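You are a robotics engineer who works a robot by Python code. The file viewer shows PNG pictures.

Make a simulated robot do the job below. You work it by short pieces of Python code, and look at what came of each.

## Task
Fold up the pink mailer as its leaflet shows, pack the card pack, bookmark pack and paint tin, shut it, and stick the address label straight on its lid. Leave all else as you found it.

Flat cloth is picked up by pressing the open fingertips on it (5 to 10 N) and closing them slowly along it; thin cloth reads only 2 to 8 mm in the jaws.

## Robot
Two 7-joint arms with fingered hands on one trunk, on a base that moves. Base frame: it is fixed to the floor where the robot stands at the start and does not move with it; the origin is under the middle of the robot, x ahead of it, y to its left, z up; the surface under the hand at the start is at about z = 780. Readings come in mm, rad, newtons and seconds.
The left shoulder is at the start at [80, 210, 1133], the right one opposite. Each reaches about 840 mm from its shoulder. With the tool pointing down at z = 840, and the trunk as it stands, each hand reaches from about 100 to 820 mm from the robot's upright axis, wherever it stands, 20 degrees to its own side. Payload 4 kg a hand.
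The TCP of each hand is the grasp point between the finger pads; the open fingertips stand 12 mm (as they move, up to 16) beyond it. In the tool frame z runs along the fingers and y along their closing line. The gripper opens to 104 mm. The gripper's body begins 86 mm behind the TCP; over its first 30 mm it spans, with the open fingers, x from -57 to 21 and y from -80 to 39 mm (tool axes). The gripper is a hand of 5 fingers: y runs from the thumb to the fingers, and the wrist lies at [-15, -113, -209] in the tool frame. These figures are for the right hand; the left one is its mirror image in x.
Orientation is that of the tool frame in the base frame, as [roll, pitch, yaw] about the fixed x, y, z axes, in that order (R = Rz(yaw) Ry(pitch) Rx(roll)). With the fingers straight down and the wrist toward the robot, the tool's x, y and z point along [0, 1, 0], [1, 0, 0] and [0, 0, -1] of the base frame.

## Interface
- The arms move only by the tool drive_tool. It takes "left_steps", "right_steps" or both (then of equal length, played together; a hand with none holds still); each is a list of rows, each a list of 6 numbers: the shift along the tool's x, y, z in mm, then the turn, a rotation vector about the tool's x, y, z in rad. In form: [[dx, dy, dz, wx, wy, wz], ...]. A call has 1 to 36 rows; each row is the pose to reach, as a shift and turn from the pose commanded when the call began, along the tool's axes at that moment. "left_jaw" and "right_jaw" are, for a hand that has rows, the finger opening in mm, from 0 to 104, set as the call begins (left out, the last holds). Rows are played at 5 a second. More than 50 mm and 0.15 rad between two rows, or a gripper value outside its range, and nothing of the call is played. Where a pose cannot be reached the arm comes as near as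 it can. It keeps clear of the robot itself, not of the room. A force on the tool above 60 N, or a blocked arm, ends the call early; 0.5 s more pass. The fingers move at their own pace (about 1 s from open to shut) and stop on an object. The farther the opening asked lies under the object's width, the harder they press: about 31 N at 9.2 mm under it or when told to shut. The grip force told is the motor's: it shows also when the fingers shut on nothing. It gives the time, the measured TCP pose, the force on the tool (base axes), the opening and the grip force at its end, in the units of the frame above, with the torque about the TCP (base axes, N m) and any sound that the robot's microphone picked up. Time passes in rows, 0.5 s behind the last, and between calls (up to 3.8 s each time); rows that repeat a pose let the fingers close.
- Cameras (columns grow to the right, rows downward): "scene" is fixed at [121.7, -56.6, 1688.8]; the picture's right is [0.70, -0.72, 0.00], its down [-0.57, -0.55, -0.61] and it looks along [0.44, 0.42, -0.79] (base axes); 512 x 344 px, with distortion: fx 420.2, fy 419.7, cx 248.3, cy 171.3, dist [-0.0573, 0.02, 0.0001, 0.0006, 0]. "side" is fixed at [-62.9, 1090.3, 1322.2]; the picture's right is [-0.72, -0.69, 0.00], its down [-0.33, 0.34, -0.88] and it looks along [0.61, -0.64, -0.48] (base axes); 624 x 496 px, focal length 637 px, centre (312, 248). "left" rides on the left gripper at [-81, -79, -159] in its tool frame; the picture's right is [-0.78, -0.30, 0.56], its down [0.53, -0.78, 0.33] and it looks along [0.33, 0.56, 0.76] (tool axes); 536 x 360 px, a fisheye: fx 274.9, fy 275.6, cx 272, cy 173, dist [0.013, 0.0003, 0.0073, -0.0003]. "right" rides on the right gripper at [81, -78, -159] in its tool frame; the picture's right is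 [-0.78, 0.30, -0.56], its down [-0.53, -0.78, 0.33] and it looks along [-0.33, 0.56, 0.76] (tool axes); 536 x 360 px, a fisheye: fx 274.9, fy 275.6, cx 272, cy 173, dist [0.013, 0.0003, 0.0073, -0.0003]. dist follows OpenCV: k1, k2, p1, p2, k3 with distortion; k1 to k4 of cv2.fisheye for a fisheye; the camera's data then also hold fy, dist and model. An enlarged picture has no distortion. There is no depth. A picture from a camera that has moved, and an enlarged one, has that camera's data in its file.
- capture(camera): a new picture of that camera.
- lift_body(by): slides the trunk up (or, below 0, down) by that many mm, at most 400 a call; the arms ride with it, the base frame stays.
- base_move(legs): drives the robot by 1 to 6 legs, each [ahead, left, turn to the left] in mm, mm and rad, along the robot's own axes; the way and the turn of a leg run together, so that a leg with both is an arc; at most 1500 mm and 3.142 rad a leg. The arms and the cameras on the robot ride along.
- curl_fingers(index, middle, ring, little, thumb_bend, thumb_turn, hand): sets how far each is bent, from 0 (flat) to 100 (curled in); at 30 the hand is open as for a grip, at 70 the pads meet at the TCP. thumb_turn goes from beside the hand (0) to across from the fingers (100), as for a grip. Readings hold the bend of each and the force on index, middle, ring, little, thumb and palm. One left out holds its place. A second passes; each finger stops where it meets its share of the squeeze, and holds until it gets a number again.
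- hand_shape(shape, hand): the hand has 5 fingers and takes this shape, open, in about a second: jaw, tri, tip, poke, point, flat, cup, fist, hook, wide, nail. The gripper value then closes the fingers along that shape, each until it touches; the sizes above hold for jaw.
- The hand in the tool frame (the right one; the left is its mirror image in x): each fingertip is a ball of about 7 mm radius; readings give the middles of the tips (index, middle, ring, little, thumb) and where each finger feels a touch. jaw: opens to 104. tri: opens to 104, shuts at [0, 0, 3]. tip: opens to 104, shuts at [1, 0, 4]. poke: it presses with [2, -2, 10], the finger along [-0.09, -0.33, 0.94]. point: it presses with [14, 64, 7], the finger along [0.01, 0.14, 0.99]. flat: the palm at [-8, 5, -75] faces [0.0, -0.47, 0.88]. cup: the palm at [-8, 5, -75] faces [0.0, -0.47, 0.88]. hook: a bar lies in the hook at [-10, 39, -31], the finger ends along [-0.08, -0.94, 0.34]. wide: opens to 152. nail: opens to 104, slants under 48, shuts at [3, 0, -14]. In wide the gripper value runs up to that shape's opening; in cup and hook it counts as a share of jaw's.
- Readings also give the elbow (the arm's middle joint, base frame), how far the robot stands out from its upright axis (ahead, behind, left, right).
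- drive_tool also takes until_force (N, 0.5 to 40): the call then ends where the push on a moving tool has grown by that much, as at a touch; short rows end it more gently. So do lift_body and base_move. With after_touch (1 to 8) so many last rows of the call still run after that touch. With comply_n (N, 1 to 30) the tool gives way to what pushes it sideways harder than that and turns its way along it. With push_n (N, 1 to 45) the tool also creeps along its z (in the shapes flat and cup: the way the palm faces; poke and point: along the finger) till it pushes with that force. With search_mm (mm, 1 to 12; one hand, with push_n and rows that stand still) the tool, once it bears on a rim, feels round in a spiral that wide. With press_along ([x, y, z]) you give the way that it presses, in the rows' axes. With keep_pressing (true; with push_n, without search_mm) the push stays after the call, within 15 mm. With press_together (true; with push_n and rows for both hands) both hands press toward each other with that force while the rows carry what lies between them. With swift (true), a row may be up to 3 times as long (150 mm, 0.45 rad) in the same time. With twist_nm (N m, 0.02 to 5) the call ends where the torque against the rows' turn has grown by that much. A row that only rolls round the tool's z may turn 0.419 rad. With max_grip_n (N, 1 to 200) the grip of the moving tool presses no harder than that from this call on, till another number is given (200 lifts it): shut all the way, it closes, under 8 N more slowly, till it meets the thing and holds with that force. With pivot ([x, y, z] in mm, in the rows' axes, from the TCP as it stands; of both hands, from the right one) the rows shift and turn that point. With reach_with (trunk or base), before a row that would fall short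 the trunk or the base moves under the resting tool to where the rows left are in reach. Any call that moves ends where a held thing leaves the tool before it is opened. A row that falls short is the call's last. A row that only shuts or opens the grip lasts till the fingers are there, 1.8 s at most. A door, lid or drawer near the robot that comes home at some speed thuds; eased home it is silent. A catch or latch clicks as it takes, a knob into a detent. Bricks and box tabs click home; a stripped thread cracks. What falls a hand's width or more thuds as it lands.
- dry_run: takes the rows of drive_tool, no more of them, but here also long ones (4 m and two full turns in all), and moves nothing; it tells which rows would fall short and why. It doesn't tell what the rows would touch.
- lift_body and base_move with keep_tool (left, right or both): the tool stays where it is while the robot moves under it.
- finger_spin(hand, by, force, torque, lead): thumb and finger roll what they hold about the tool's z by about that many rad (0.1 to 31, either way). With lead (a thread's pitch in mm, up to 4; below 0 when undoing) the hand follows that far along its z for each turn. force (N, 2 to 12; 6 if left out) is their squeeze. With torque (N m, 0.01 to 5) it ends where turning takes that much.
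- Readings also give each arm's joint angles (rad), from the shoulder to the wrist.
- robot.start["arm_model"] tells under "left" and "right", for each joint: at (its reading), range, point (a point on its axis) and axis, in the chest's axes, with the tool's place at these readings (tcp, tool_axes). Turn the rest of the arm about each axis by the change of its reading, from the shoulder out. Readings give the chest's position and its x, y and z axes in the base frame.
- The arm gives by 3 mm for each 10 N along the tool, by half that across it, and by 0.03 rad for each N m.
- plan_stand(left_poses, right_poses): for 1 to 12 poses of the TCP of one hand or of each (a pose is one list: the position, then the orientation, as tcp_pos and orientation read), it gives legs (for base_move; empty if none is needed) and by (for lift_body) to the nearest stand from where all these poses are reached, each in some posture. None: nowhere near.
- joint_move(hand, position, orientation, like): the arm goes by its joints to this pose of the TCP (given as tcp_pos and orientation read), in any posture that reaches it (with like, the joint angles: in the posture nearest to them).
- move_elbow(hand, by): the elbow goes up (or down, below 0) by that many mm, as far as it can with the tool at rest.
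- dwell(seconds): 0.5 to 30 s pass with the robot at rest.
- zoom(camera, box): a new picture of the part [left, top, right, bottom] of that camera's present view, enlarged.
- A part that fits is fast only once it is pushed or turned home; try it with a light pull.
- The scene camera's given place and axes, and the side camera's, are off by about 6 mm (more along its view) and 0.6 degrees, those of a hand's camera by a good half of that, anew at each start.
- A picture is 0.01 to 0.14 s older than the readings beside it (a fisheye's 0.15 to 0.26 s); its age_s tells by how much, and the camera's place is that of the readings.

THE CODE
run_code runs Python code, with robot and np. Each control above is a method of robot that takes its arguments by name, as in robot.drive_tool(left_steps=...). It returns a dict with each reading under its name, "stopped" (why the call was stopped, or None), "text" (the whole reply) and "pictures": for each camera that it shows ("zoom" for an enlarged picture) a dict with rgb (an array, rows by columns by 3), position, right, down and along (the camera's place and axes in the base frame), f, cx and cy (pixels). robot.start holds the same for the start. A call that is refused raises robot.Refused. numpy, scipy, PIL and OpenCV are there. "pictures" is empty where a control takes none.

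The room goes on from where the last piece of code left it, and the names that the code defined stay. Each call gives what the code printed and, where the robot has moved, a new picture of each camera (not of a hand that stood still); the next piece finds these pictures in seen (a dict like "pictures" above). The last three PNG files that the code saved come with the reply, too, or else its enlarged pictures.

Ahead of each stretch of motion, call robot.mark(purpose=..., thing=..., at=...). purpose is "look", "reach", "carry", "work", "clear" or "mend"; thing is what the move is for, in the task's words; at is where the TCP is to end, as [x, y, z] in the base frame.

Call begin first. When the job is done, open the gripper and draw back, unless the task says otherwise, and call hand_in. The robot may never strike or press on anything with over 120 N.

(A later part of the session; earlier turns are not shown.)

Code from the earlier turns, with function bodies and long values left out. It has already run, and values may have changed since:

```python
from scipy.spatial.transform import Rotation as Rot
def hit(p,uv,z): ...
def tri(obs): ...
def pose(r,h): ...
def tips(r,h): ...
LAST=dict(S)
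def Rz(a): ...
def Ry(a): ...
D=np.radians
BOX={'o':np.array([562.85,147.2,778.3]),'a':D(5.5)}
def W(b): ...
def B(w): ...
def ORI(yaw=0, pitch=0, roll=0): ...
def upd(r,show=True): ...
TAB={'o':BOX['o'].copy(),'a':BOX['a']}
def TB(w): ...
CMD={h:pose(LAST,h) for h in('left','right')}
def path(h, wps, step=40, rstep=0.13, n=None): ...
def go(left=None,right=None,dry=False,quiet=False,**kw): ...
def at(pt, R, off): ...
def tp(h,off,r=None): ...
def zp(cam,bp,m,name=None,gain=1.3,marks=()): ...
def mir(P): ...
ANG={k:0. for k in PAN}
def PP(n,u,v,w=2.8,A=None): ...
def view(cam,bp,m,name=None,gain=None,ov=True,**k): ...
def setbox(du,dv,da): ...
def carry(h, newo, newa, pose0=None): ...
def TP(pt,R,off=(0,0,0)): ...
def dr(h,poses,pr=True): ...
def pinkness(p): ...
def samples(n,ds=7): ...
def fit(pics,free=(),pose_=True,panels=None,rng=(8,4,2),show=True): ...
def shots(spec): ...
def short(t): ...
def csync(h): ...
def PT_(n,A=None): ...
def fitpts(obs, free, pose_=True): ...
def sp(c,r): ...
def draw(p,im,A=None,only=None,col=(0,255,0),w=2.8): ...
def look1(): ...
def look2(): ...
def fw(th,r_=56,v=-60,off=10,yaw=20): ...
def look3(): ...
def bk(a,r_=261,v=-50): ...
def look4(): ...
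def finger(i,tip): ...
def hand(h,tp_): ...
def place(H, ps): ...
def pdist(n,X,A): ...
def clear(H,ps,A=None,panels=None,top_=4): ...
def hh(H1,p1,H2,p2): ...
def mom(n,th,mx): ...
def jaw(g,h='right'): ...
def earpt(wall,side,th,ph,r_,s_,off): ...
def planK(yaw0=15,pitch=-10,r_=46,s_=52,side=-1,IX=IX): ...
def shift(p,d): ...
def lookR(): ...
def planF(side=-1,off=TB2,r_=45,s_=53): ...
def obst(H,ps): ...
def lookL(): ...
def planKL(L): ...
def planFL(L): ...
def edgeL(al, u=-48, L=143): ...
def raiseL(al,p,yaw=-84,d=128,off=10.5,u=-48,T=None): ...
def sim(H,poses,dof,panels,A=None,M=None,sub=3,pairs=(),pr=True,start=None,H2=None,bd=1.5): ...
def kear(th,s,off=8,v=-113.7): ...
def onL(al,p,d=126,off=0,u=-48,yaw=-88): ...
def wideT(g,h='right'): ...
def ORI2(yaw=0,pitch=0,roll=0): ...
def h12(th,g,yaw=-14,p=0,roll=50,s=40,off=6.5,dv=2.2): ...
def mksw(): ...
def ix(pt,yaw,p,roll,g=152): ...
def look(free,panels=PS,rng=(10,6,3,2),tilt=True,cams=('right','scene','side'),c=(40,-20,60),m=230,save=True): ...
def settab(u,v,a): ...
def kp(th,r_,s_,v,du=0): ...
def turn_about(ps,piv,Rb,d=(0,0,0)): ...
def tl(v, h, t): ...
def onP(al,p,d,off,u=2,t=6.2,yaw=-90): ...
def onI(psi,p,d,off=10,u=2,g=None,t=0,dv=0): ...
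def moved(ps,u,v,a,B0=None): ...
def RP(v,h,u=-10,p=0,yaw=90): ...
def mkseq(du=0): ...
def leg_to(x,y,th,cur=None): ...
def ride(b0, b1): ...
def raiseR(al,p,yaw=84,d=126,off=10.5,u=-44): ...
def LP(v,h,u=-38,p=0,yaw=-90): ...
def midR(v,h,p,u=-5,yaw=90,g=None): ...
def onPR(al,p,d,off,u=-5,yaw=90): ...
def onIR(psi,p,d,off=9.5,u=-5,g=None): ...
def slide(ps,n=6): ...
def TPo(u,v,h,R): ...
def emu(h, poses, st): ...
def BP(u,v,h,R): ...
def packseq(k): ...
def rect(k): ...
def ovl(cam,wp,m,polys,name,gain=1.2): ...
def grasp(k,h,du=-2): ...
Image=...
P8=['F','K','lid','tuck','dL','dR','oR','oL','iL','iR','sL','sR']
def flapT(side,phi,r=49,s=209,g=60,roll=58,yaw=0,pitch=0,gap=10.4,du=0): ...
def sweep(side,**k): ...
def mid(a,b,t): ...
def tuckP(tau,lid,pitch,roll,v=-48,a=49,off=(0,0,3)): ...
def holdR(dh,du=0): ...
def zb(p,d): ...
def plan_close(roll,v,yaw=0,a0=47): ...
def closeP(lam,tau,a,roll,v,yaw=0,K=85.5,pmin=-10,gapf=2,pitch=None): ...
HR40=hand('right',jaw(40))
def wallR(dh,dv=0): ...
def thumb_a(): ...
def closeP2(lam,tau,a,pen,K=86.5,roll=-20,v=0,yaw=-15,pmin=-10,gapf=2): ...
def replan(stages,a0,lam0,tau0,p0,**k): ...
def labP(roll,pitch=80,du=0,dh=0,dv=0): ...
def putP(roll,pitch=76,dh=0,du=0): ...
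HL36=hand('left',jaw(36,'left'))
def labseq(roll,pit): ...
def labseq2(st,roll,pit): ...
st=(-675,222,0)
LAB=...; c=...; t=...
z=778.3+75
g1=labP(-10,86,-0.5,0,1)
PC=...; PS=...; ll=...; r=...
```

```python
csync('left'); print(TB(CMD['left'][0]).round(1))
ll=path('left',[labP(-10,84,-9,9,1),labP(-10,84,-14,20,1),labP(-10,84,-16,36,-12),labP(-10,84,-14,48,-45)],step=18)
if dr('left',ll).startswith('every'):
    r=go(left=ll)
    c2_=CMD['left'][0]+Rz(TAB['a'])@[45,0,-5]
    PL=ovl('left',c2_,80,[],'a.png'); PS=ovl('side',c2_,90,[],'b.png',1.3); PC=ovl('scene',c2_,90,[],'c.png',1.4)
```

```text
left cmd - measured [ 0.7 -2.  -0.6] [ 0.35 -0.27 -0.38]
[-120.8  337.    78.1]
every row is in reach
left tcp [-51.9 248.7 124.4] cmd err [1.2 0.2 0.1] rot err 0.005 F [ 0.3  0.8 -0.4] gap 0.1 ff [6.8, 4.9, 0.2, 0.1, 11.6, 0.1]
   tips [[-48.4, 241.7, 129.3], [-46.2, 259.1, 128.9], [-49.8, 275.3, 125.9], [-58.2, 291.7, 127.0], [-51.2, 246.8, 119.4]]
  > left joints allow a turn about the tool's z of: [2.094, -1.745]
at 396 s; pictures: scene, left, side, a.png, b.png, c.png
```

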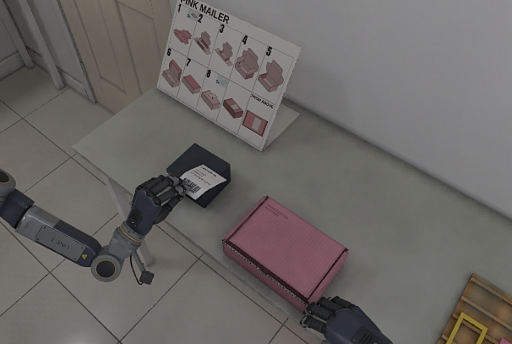

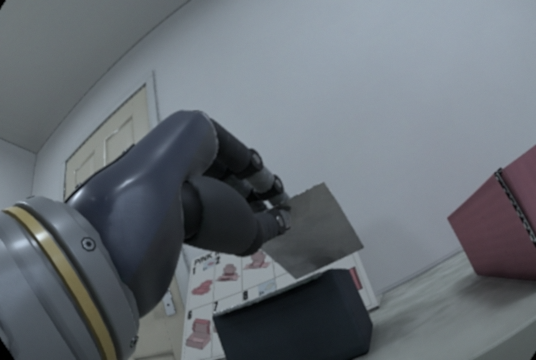

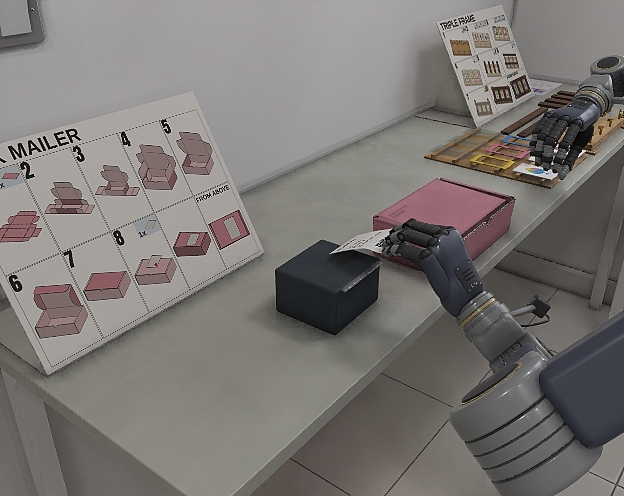

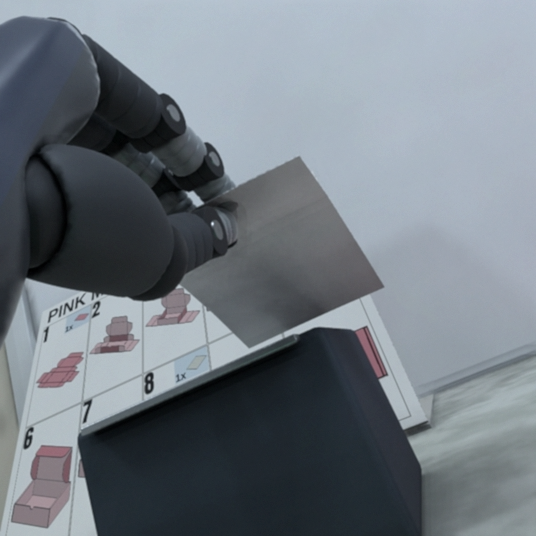

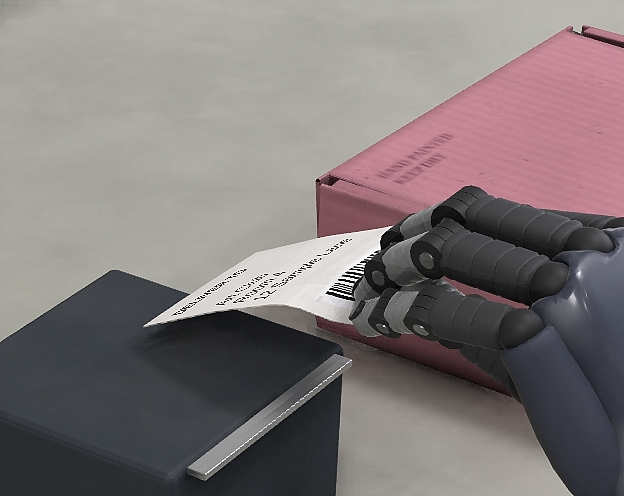

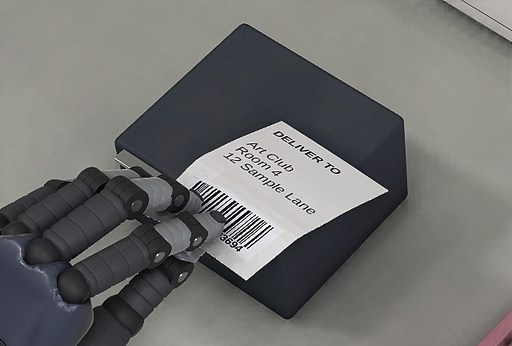

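```python
FLc=tri([(PS,(143.5,326)),(PC,(282,120.5)),(PL,(250,347.5))]); FRc=tri([(PS,(252,252)),(PC,(388.5,190)),(PL,(383.5,287))]); NRc=tri([(PC,(247.5,280.5)),(PL,(300,156))])
for n_,x in(('farL',FLc),('farR',FRc),('nearR',NRc)): print(n_,B(x[0]).round(1),x[1])
KL=tri([(PS,(280,304)),(PC,(197,160))]); print('kinkL',B(KL[0]).round(1),KL[1])
print(B(pose(LAST,'left')[0]).round(1), np.linalg.norm(FLc[0]-FRc[0]))
a=ovl('side',c2_,55,[],'b.png',1.3); a=ovl('scene',c2_,60,[],'c.png',1.4); a=ovl('right',c2_,70,[],'a.png',1.2)
```

```text
farL [ 43.7 284.7  84.2] [0.2, 0.3, 0.1]
farR [ 46.  209.   84.5] [0.4, 0.6, 0.3]
nearR [-61.  206.2 124.6] [0.5, 0.5]
kinkL [-18.1 283.9 113.7] [0.6, 0.6]
[-51.9 248.7 124.4] 75.72542505658188
at 396 s; pictures: b.png, c.png, a.png
```

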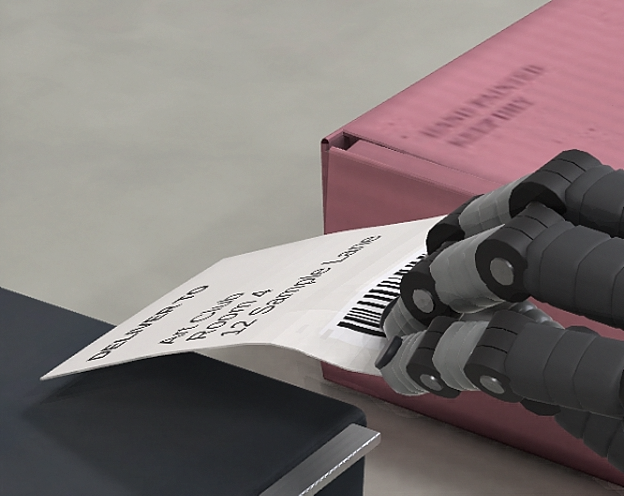

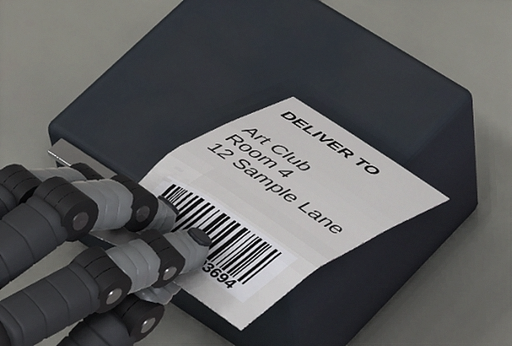

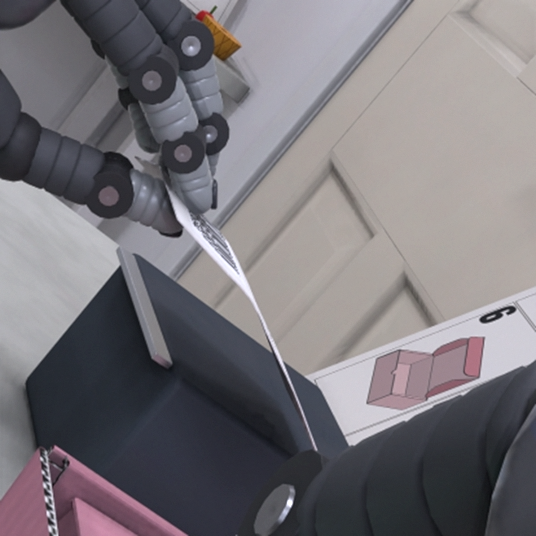

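```python
ANG.update(K=86,lid=94.5,tuck=83,F=85.8)
def lidrect(): return np.array([W(PP('lid',s,v,0)) for s,v in((143,105.7),(143,-105.7),(288.7,-105.7),(288.7,105.7))])
QC=ovl('scene',W((5,0,70)),125,[lidrect()],'a.png',1.5); QS=ovl('side',W((5,0,70)),110,[lidrect()],'b.png',1.3); QR=ovl('right',W((5,-20,70)),110,[lidrect()],'c.png',1.2)
for n_ in 'abc':
    im=Image.open(n_+'.png'); im.resize((im.width*2,im.height*2),Image.BICUBIC).save(n_+'.png')
print(B(lidrect()).round(1))
```

```text
[[  79.3  105.7   71.1]
 [  79.3 -105.7   71.1]
 [ -66.4 -105.7   69.9]
 [ -66.4  105.7   69.9]]
at 396 s; pictures: a.png, b.png, c.png
```

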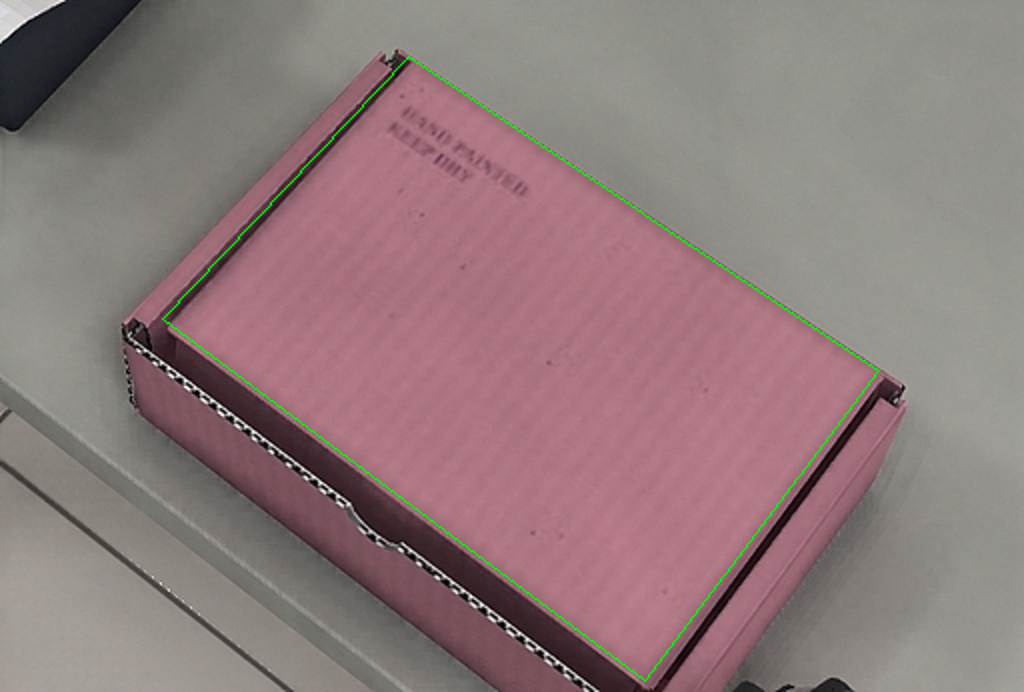

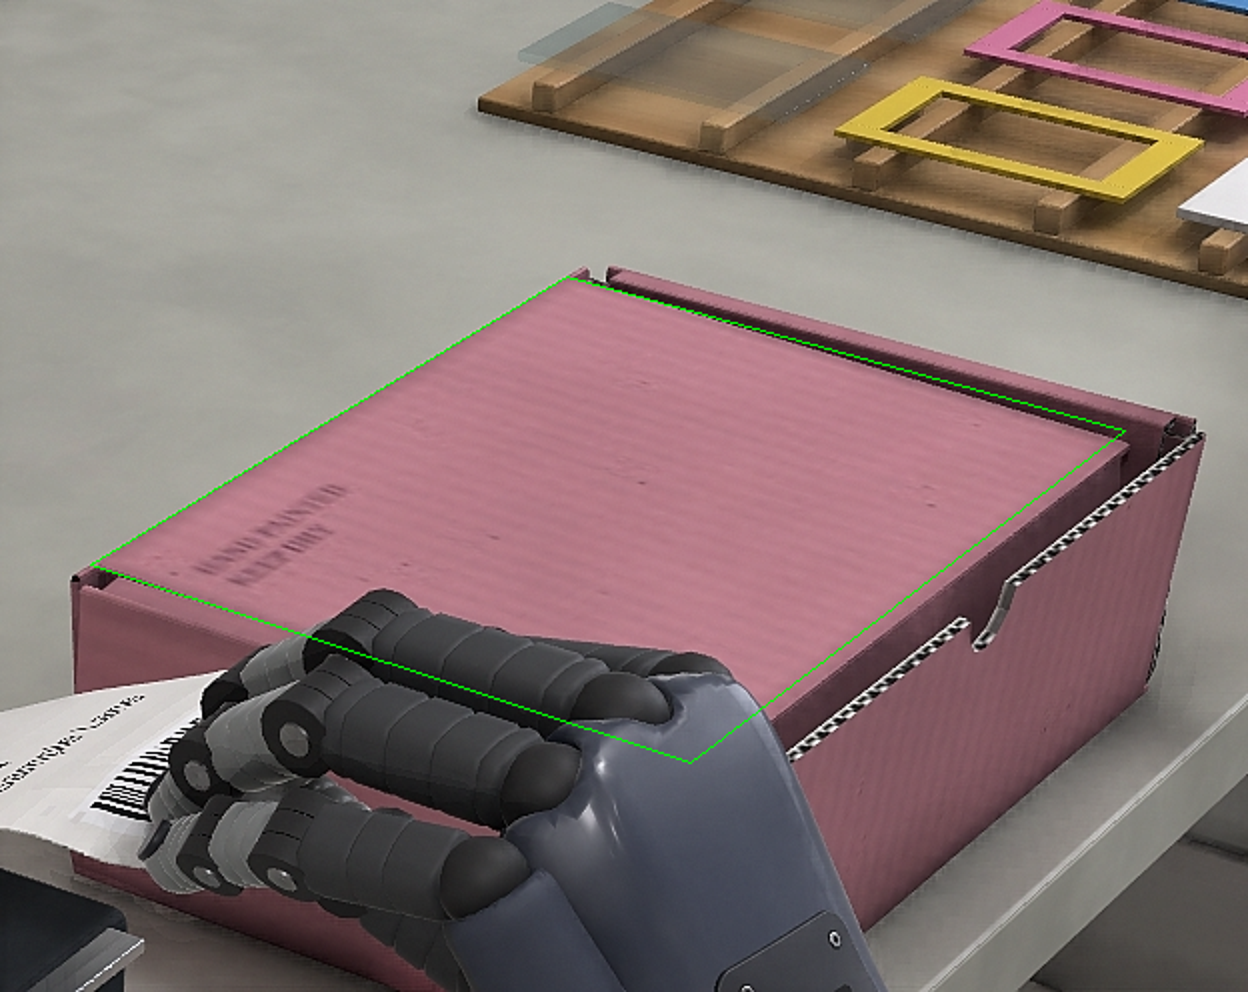

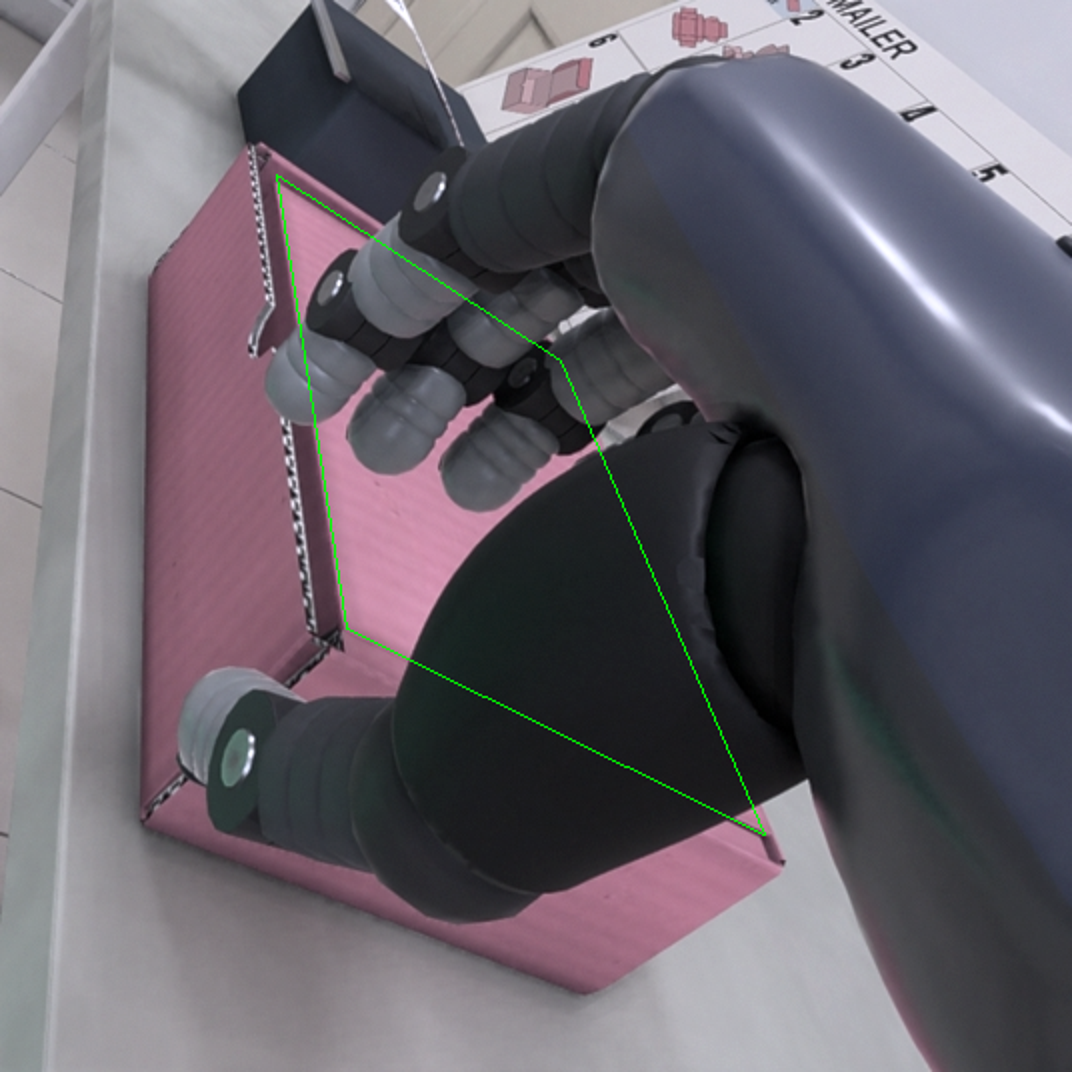

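```python
cL=CMD['left']; farm=(FLc[0]+FRc[0])/2
def labAt(du,dv,dh,dyaw=-1.6): # far edge middle to this place
    return turn_about(cL,farm,Rz(D(dyaw)),np.array([63.5+du,-21+dv,70.6+dh])-B(farm))
hov=labAt(0,0,8)
ll=path('left',[labAt(-12,230,24,-0.3),labAt(-2,30,22,-1.5),labAt(0,4,16)+(27,),hov+(9,)],step=32)
rr=path('right',[BP(-40,-150,130,ORI(88,20)),BP(48,-112,118,ORI(90,8))],step=30)
print(B(hov[0]).round(1),[clear(hand('left',LAST['left_fingertips']),p,panels=P8,top_=1)[0][:2] for p in ll[-6:]],[clear(HR40,p,panels=P8,top_=1)[0][:2] for p in rr])
if go(left=ll,right=rr,dry=True)['text'].startswith('every'):
    robot.mark(purpose='carry',thing='address label',at=labAt(0,0,0)[0].round().tolist())
    r=go(left=ll,right=rr,right_jaw=30)
    TGT=np.array([W(x) for x in[(63.5,17,70.6),(63.5,-59,70.6),(-51.5,-59,68),(-51.5,17,68)]])
    PC=ovl('scene',W((10,-21,85)),80,[TGT],'a.png',1.4); PS=ovl('side',W((10,-21,85)),75,[TGT],'b.png',1.25); PR=ovl('right',W((10,-21,80)),75,[TGT],'c.png',1.1); PL=zp('left',(20,-21,85),80,None,1.15)
```

```text
[-34.4 -16.5 118.6] [(37.4, 'F'), (36.8, 'F'), (36.2, 'F'), (35.5, 'F'), (29.9, 'F'), (21.6, 'F')] [(62.0, 'oR'), (57.4, 'sR'), (56.9, 'sR'), (56.5, 'sR'), (51.6, 'sR'), (47.5, 'sR'), (42.8, 'sR'), (36.5, 'sR')]
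11 rows: right hand would fall short: row 10, 11 (row 10: joint 4 at its end (1 is at the shoulder); short by 19.0 mm and 0.035 rad; no clear posture reaches the last pose from here; it does with the base 100.0 mm ahead and 0.0 to the left; it does with the tool turned by [0.052, -0.524, -0.07] rad about the base axes; with reach_with the robot looks for a place from which the rows are in reach)
left fingertips at the last pose, as now bent (base frame): [[451.0, 154.0, 902.0], [453.0, 172.0, 901.0], [449.0, 189.0, 899.0], [439.0, 204.0, 899.0], [449.0, 160.0, 892.0]]
right fingertips at the last pose, as now bent (base frame): [[530.0, 101.0, 895.0], [547.0, 102.0, 896.0], [563.0, 104.0, 900.0], [579.0, 105.0, 912.0], [541.0, 47.0, 890.0]]
at 396 s; pictures: scene, side
```

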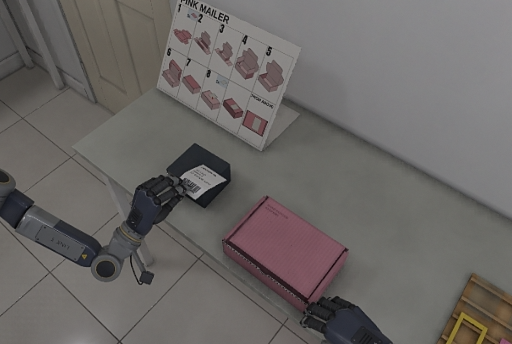

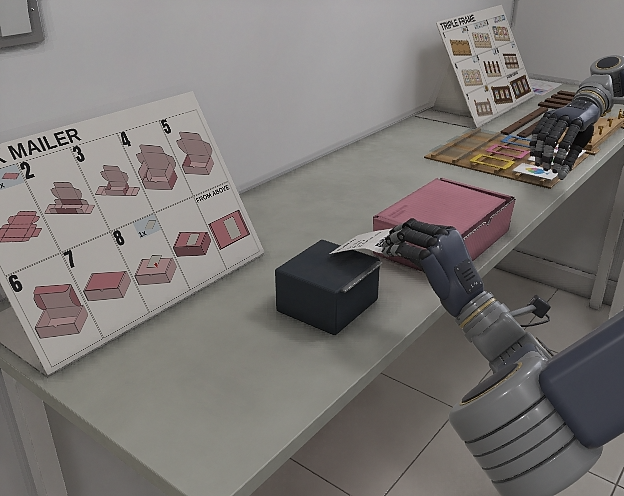

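```python
HR30=hand('right',jaw(30)); HLp=hand('left',LAST['left_fingertips'])
Rp=ORI(20,0,5); Tp=jaw(30)@Rp.T; print(Tp.round(1))
def pressR(u,v,dh): # middle fingertip over (u,v)
    return BP(u-Tp[1,0],v-Tp[1,1],67.5+(u+67.5)*3.5/147+8.3+dh-Tp[1,2],Rp)
wait=pressR(60,-100,42)
rr=path('right',[BP(-60,-150,130,ORI(55,15)),wait],step=30)
print([hh(HLp,shift(hov,(-6,0,-23)),HR30,p) for p in(wait,pressR(52,-21,20),pressR(52,-21,0),pressR(25,-21,0))],short(dr('right',rr+[pressR(52,-21,20),pressR(52,-21,0),pressR(-45,-21,0)],False)))
if go(left=ll,right=rr,dry=True)['text'].startswith('every'):
    robot.mark(purpose='carry',thing='address label',at=labAt(0,0,0)[0].round().tolist())
    r=go(left=ll,right=rr,right_jaw=30)
    TGT=np.array([W(x) for x in[(63.5,17,70.6),(63.5,-59,70.6),(-51.5,-59,68),(-51.5,17,68)]])
    PC=ovl('scene',W((10,-21,85)),80,[TGT],'a.png',1.4); PS=ovl('side',W((10,-21,85)),75,[TGT],'b.png',1.25); PR=ovl('right',W((10,-21,80)),75,[TGT],'c.png',1.1); PL=zp('left',(20,-21,85),80,None,1.15)
```

```text
[[ 18.5  13.4  -3.1]
 [ 24.3  -2.4  -4.9]
 [ 31.  -17.9  -2.7]
 [ 36.5 -33.4   8.2]
 [-21.7  -7.6  -3. ]]
[(82.0, 'idx3', 'th3'), (22.5, 'idx3', 'th3'), (17.1, 'idx3', 'th2'), (-7.3, 'idx3', 'th2')] ok
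11 rows: every row is in reach
left fingertips at the last pose, as now bent (base frame): [[451.0, 154.0, 902.0], [453.0, 172.0, 901.0], [449.0, 189.0, 899.0], [439.0, 204.0, 899.0], [449.0, 160.0, 892.0]]
right fingertips at the last pose, as now bent (base frame): [[546.0, 105.0, 900.0], [553.0, 89.0, 899.0], [561.0, 75.0, 902.0], [569.0, 60.0, 912.0], [499.0, 76.0, 901.0]]
left tcp [-36.3 -16.5 119.3] cmd err [-1.9 -0.   0.7] rot err 0.003 F [ 0.5 -0.1  1. ] gap 0.1 ff [6.0, 4.7, 0.0, 0.0, 10.9, 0.0]
   tips [[-32.4, -21.9, 124.6], [-31.3, -7.2, 121.9], [-33.4, 10.0, 120.7], [-41.3, 26.6, 121.7], [-35.6, -18.5, 114.3]]
right tcp [ 35.6 -97.6 126.4] cmd err [-0.1 -0.   0.6] rot err 0.003 F [-0.1  0.7 -0.4] gap 28.2 ff [0.0, 0.0, 0.1, 0.0, 0.0, 0.1]
   tips [[54.2, -84.3, 122.9], [59.5, -99.6, 121.7], [65.8, -115.3, 124.1], [73.9, -130.0, 134.5], [14.2, -104.9, 123.8]]
  > left joints allow a turn about the tool's z of: [5.061, -0.873]
  > right joints allow a turn about the tool's z of: [0.0, -1.047]
at 399 s; pictures: scene, right, left, side, a.png, b.png, c.png
```

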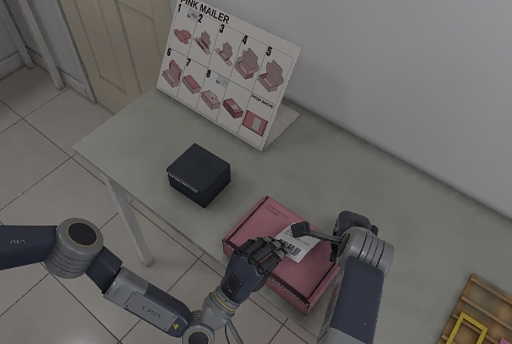

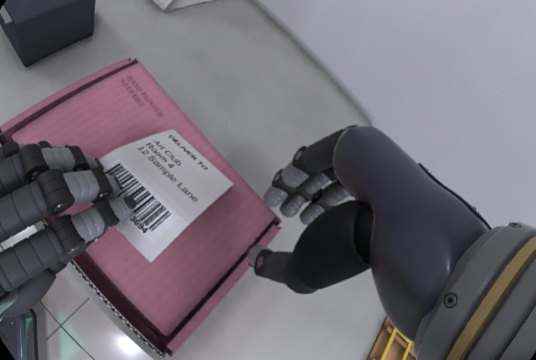

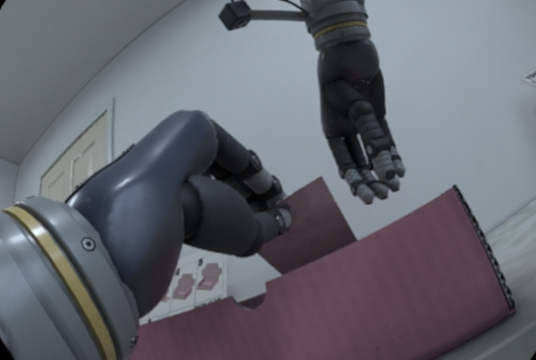

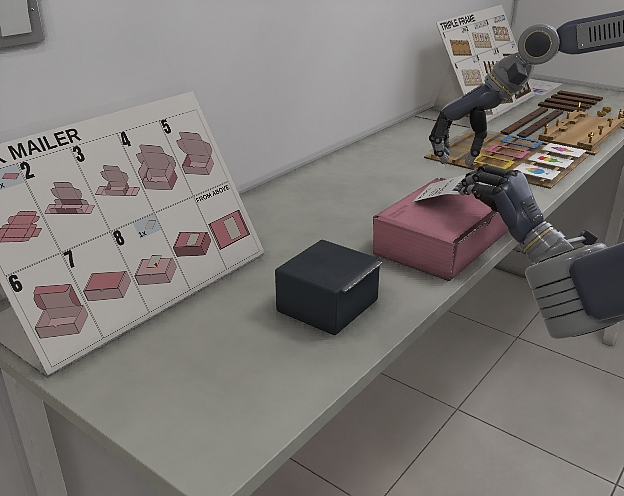

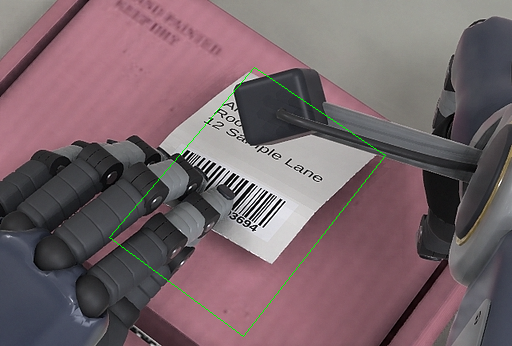

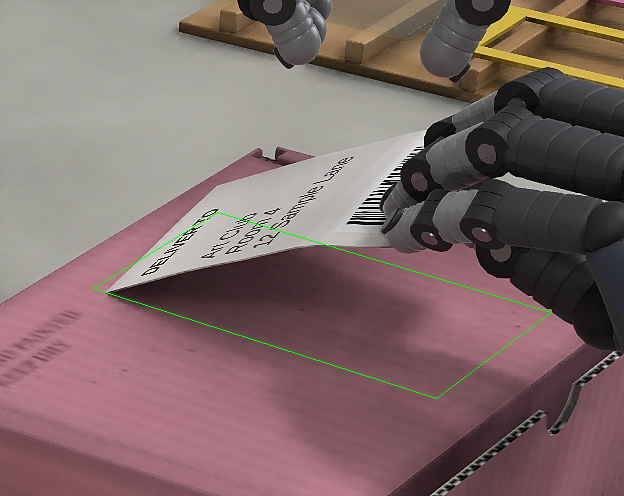

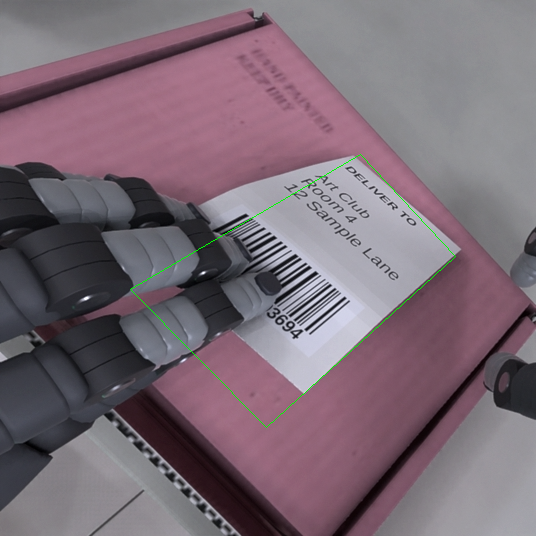

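```python
PS2_=ovl('side',W((58,-21,78)),42,[],'a.png',1.25); PR2=ovl('right',W((58,-21,78)),48,[],'b.png',1.1)
fl=tri([(PS,(107,293)),(PR,(358,156))]); fr=tri([(PS,(217,186)),(PR,(462,252)),(PC,(385,153))]); nr=tri([(PC,(272,263.5)),(PR,(304,393))])
for n_,x in(('farL',fl),('farR',fr),('nearR',nr)): print(n_,B(x[0]).round(1),x[1])
a_,b_,c_=B(fl[0]),B(fr[0]),B(nr[0]); print('far edge yaw',np.degrees(np.arctan2(b_[0]-a_[0],a_[1]-b_[1])),'right edge yaw',np.degrees(np.arctan2(b_[1]-c_[1],b_[0]-c_[0])))
```

```text
farL [60.2 16.5 70.7] [1.2, 1.2]
farR [ 63.  -59.1  78.8] [1.6, 0.9, 2.4]
nearR [-40.7 -59.4 126.8] [0.4, 0.4]
far edge yaw 2.1044449589927967 right edge yaw 0.17447933953570424
at 399 s; pictures: a.png, b.png
```

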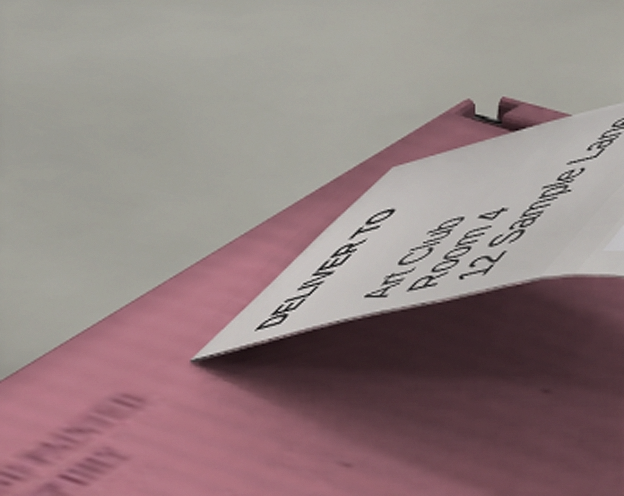

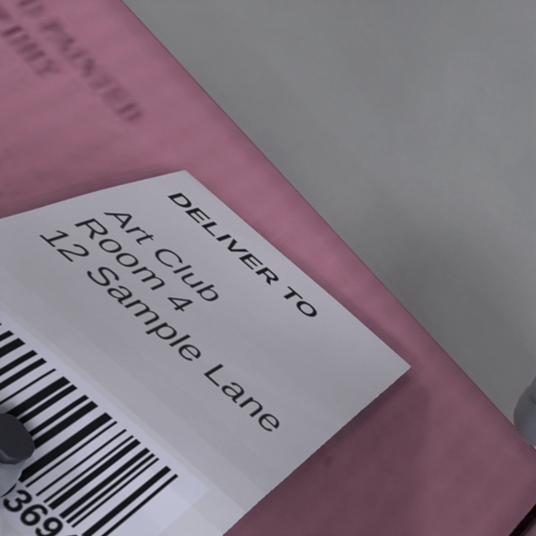

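```python
cL=CMD['left']; t0=B(cL[0]); print(t0.round(1))
def layP(h,rho,dp,L,far_h=70.6):
    u=62.2-np.sqrt(L**2-(h+0.7-far_h)**2)+1.9; ang=np.arctan2(h-far_h,62.2-u)
    Rr=Rot.from_rotvec(np.array([np.cos(ang),0,-np.sin(ang)])*D(rho)).as_matrix()@Ry(D(dp))
    return turn_about(cL,cL[0],Rr,np.array([u,t0[1],h])-t0)
ll=[layP(117,3.5,0,107.8,72.6),layP(114.5,7,0,107.6),layP(110,7,1,107.3),layP(105,7,2,107),layP(101,7,3,106.5),layP(98,7,4,106)]
HLp=hand('left',LAST['left_fingertips'])
print([(B(p[0]).round(1).tolist(),clear(HLp,p,panels=['F','lid'],top_=1)[0]) for p in ll])
print((Rz(-BOX['a'])@ll[-1][1]).round(2),(Rz(-BOX['a'])@cL[1]).round(2))
if dr('left',ll).startswith('every'):
    r=go(left=ll)
    PC=ovl('scene',W((10,-21,80)),80,[TGT],'a.png',1.4); PS=ovl('side',W((10,-21,80)),70,[TGT],'b.png',1.25); PR=ovl('right',W((10,-21,78)),70,[TGT],'c.png',1.1)
```

```text
[-34.4 -16.5 118.6]
[([-33.8, -16.5, 117.0], (20.8, 'F', 'th1')), ([-33.8, -16.5, 114.5], (19.3, 'F', 'th1')), ([-35.4, -16.5, 110.0], (16.1, 'F', 'th2')), ([-37.0, -16.5, 105.0], (12.1, 'F', 'th2')), ([-37.8, -16.5, 101.0], (9.1, 'F', 'th2')), ([-38.1, -16.5, 98.0], (6.9, 'F', 'th2'))]
[[ 0.19  0.17  0.97]
 [ 0.98 -0.12 -0.17]
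 [ 0.09  0.98 -0.19]] [[ 0.16  0.1   0.98]
 [ 0.99  0.   -0.16]
 [-0.02  0.99 -0.1 ]]
every row is in reach
left tcp [-38.  -16.7  97.8] cmd err [ 0.1 -0.2 -0.2] rot err 0.007 F [ 0.1 -0.5  0.2] gap 0.1 ff [6.8, 4.8, 0.0, 0.1, 11.2, 0.1]
   tips [[-34.5, -25.3, 102.6], [-32.5, -7.9, 101.1], [-34.0, 9.3, 102.2], [-41.2, 25.9, 105.8], [-37.8, -18.0, 92.6]]
  > left joints allow a turn about the tool's z of: [4.887, -1.047]
at 401 s; pictures: scene, left, side, a.png, b.png, c.png
```

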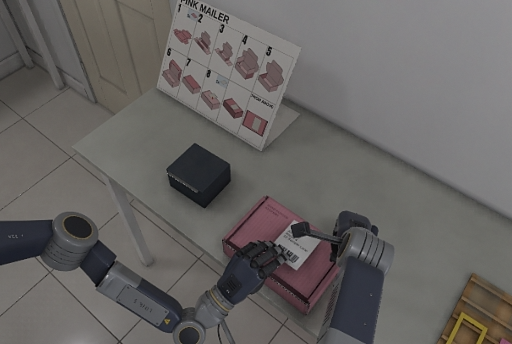

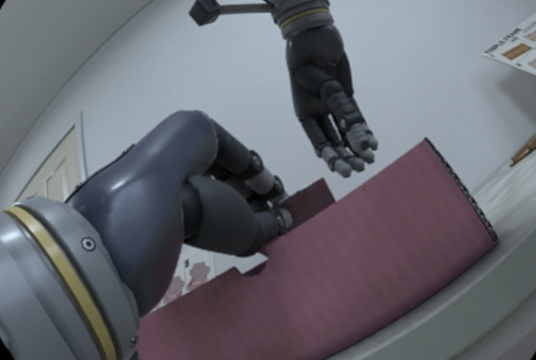

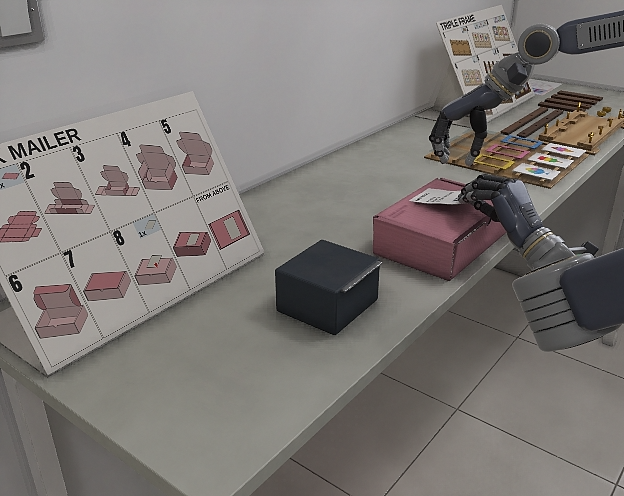

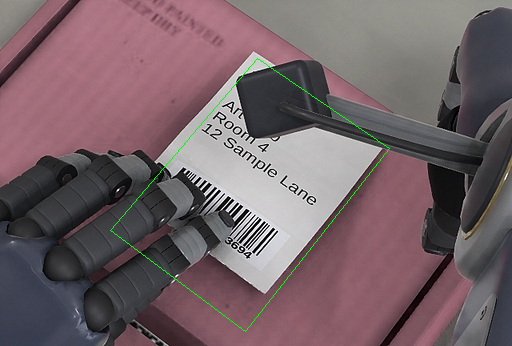

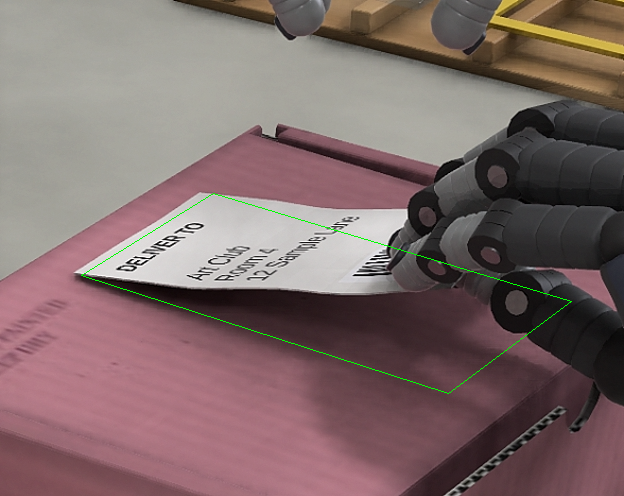

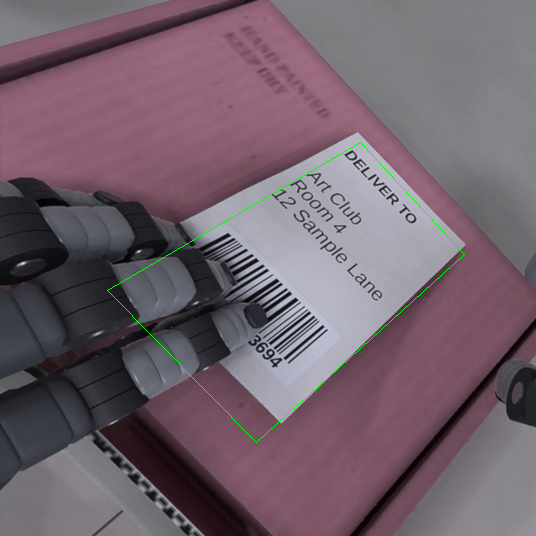

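```python
fl=tri([(PS,(75,274)),(PR,(358,132.5)),(PC,(250,51))]); fr=tri([(PS,(201,192)),(PR,(465.5,244))]); nr=tri([(PC,(265,295)),(PR,(281,423))])
for n_,x in(('farL',fl),('farR',fr),('nearR',nr)): print(n_,B(x[0]).round(1),x[1])
a_,b_,c_=B(fl[0]),B(fr[0]),B(nr[0]); print('far edge yaw',np.degrees(np.arctan2(b_[0]-a_[0],a_[1]-b_[1])),'right edge yaw',np.degrees(np.arctan2(b_[1]-c_[1],b_[0]-c_[0])))
zl=778.3+71.3
for nm,P,a1,a2 in(('side',PS,(75,274),(201,192)),('right',PR,(358,132.5),(465.5,244))):
    a_,b_=B(hit(P,a1,zl)),B(hit(P,a2,zl)); print(nm,a_.round(1),b_.round(1),np.degrees(np.arctan2(b_[0]-a_[0],a_[1]-b_[1])).round(2))
PR3=ovl('right',W((50,-10,72)),95,[],'a.png',1.1); im=Image.open('a.png'); im.resize((im.width*2,im.height*2),Image.BICUBIC).save('a.png')
PS3=ovl('side',W((50,-10,72)),85,[],'b.png',1.2); im=Image.open('b.png'); im.resize((im.width*2,im.height*2),Image.BICUBIC).save('b.png')
```

```text
farL [63.9 21.2 72.9] [0.6, 0.9, 0.5]
farR [ 66.6 -55.4  72. ] [0.7, 0.7]
nearR [-44.  -60.2  95.7] [0.5, 0.5]
far edge yaw 2.011641884894598 right edge yaw 2.499670700542479
side [64.8 18.5 71.3] [ 66.4 -56.4  71.3] 1.24
right [65.8 21.6 71.3] [ 67.8 -55.2  71.3] 1.51
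at 401 s; pictures: a.png, b.png
```

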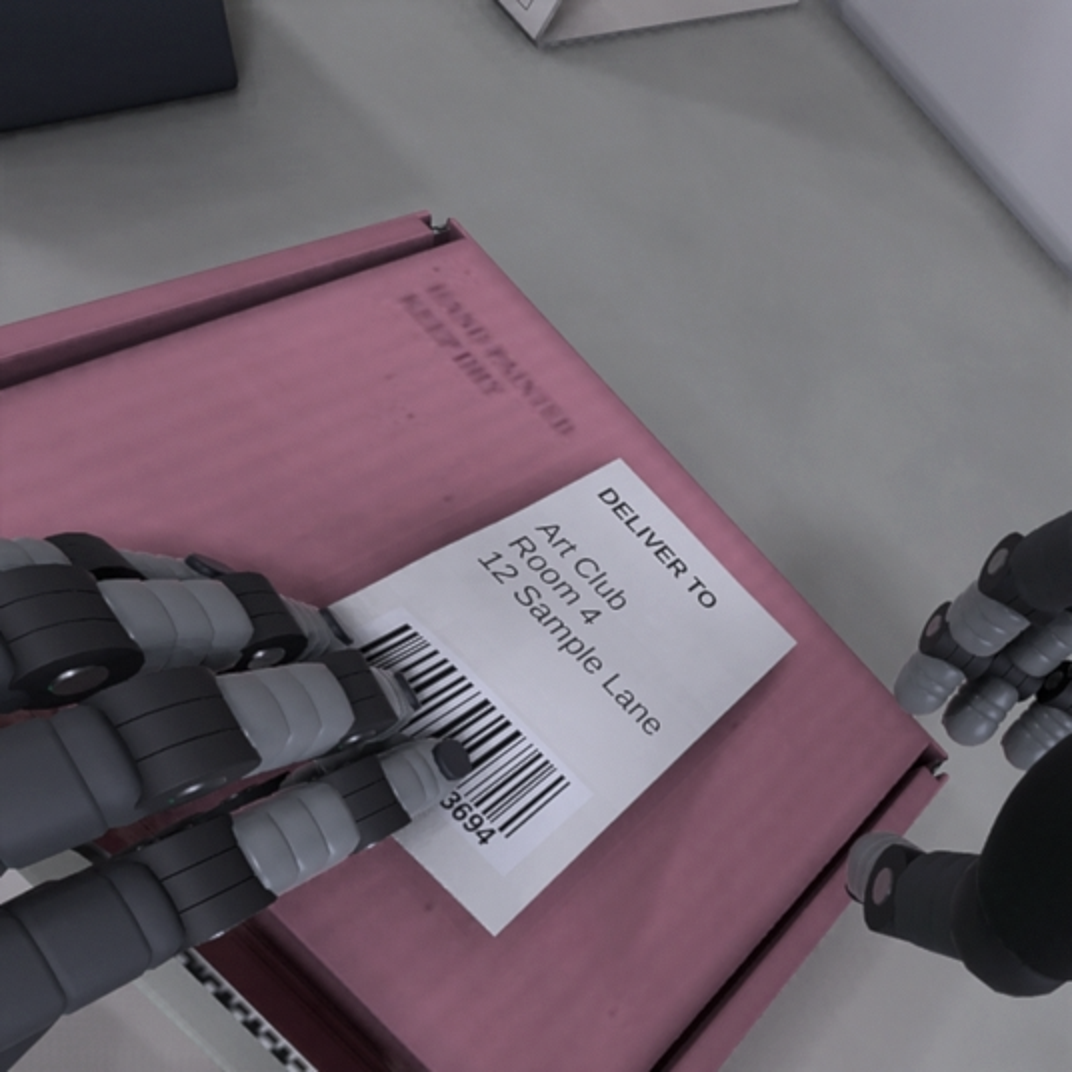

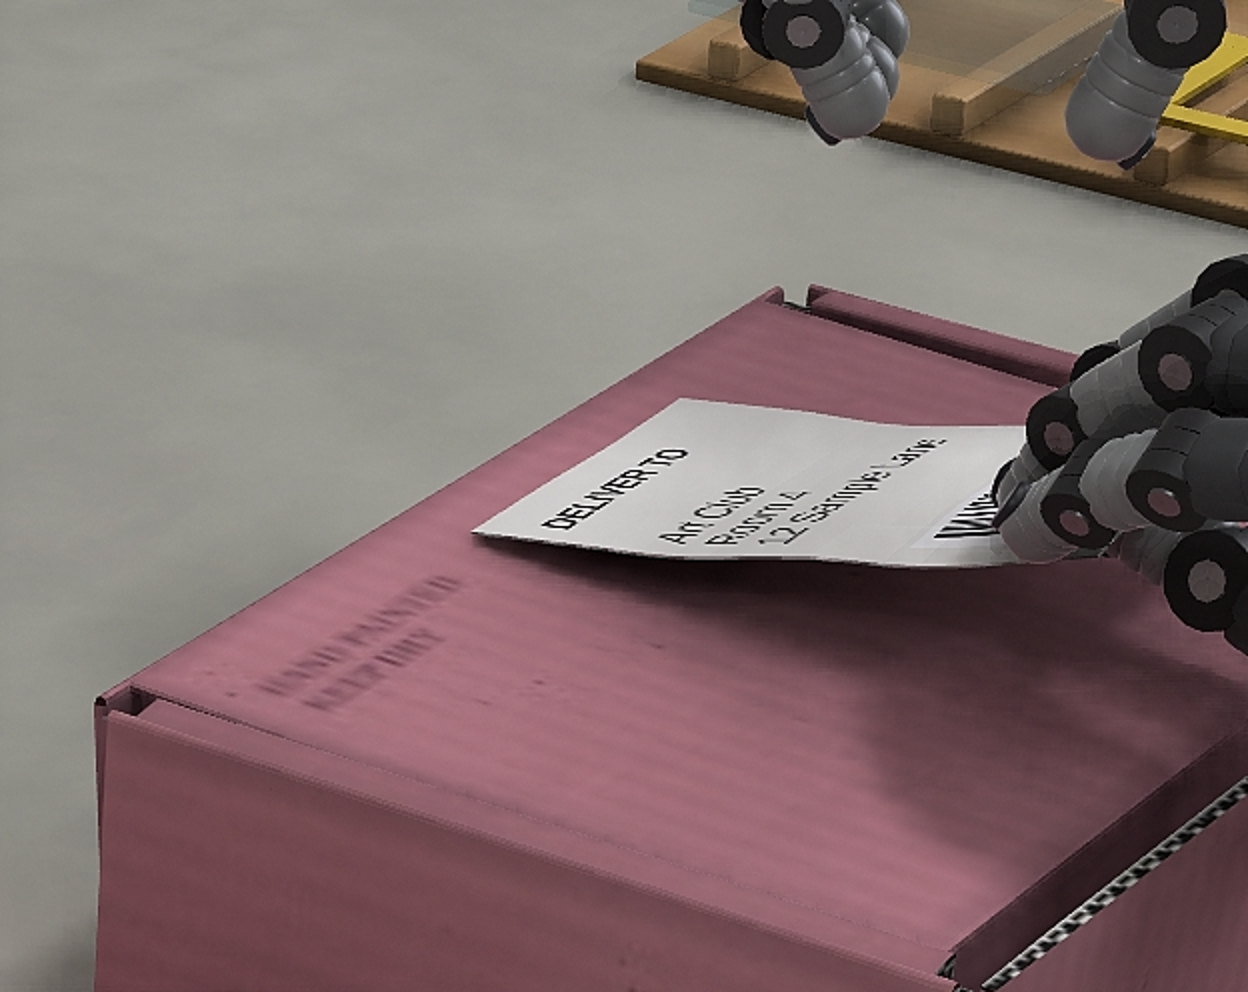

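```python
def ang(P,a1,a2,z): 
    a_,b_=B(hit(P,np.array(a1)/2-.25,778.3+z)),B(hit(P,np.array(a2)/2-.25,778.3+z)); return a_.round(1),b_.round(1),np.degrees(np.arctan2(b_[0]-a_[0],a_[1]-b_[1])).round(2)
print('right lid',ang(PR3,(470,235),(922,727),70.5),'label',ang(PR3,(620,459),(797,641),72))
print('side lid',ang(PS3,(135,676),(752,304),70.5),'label',ang(PS3,(472,533),(681,399),72))
cL=CMD['left']
ll=[turn_about(cL,cL[0],Rz(D(-1.9*f_)),np.array([-2.2,0,0])*f_) for f_ in(.5,1)]
r=go(left=ll)
PR3=ovl('right',W((50,-10,72)),95,[TGT],'a.png',1.1); im=Image.open('a.png'); im.resize((im.width*2,im.height*2),Image.BICUBIC).save('a.png')
PS3=ovl('side',W((50,-10,72)),85,[TGT],'b.png',1.2); im=Image.open('b.png'); im.resize((im.width*2,im.height*2),Image.BICUBIC).save('b.png')
PC=ovl('scene',W((10,-21,80)),80,[TGT],'c.png',1.4)
```

```text
right lid (array([ 80.8, 105.7,  70.5]), array([  81.1, -102.4,   70.5]), np.float64(0.08)) label (array([65.3, 21.4, 72. ]), array([ 67.7, -55. ,  72. ]), np.float64(1.8))
side lid (array([ 79.8, 100.7,  70.5]), array([  79.6, -105.3,   70.5]), np.float64(-0.06)) label (array([64.6, 19.5, 72. ]), array([ 65.8, -54.4,  72. ]), np.float64(0.92))
left tcp [-39.2 -17.2  98.2] cmd err [ 1.1 -0.7  0.2] rot err 0.005 F [ 0.2 -0.8  0.2] gap 0.1 ff [7.0, 4.6, 0.0, 0.1, 11.1, 0.0]
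   tips [[-35.9, -25.9, 103.1], [-33.4, -8.5, 101.5], [-34.3, 8.7, 102.5], [-41.0, 25.5, 106.1], [-39.0, -18.5, 93.0]]
  > left joints allow a turn about the tool's z of: [2.269, -1.047]
at 402 s; pictures: scene, side, a.png, b.png, c.png
```

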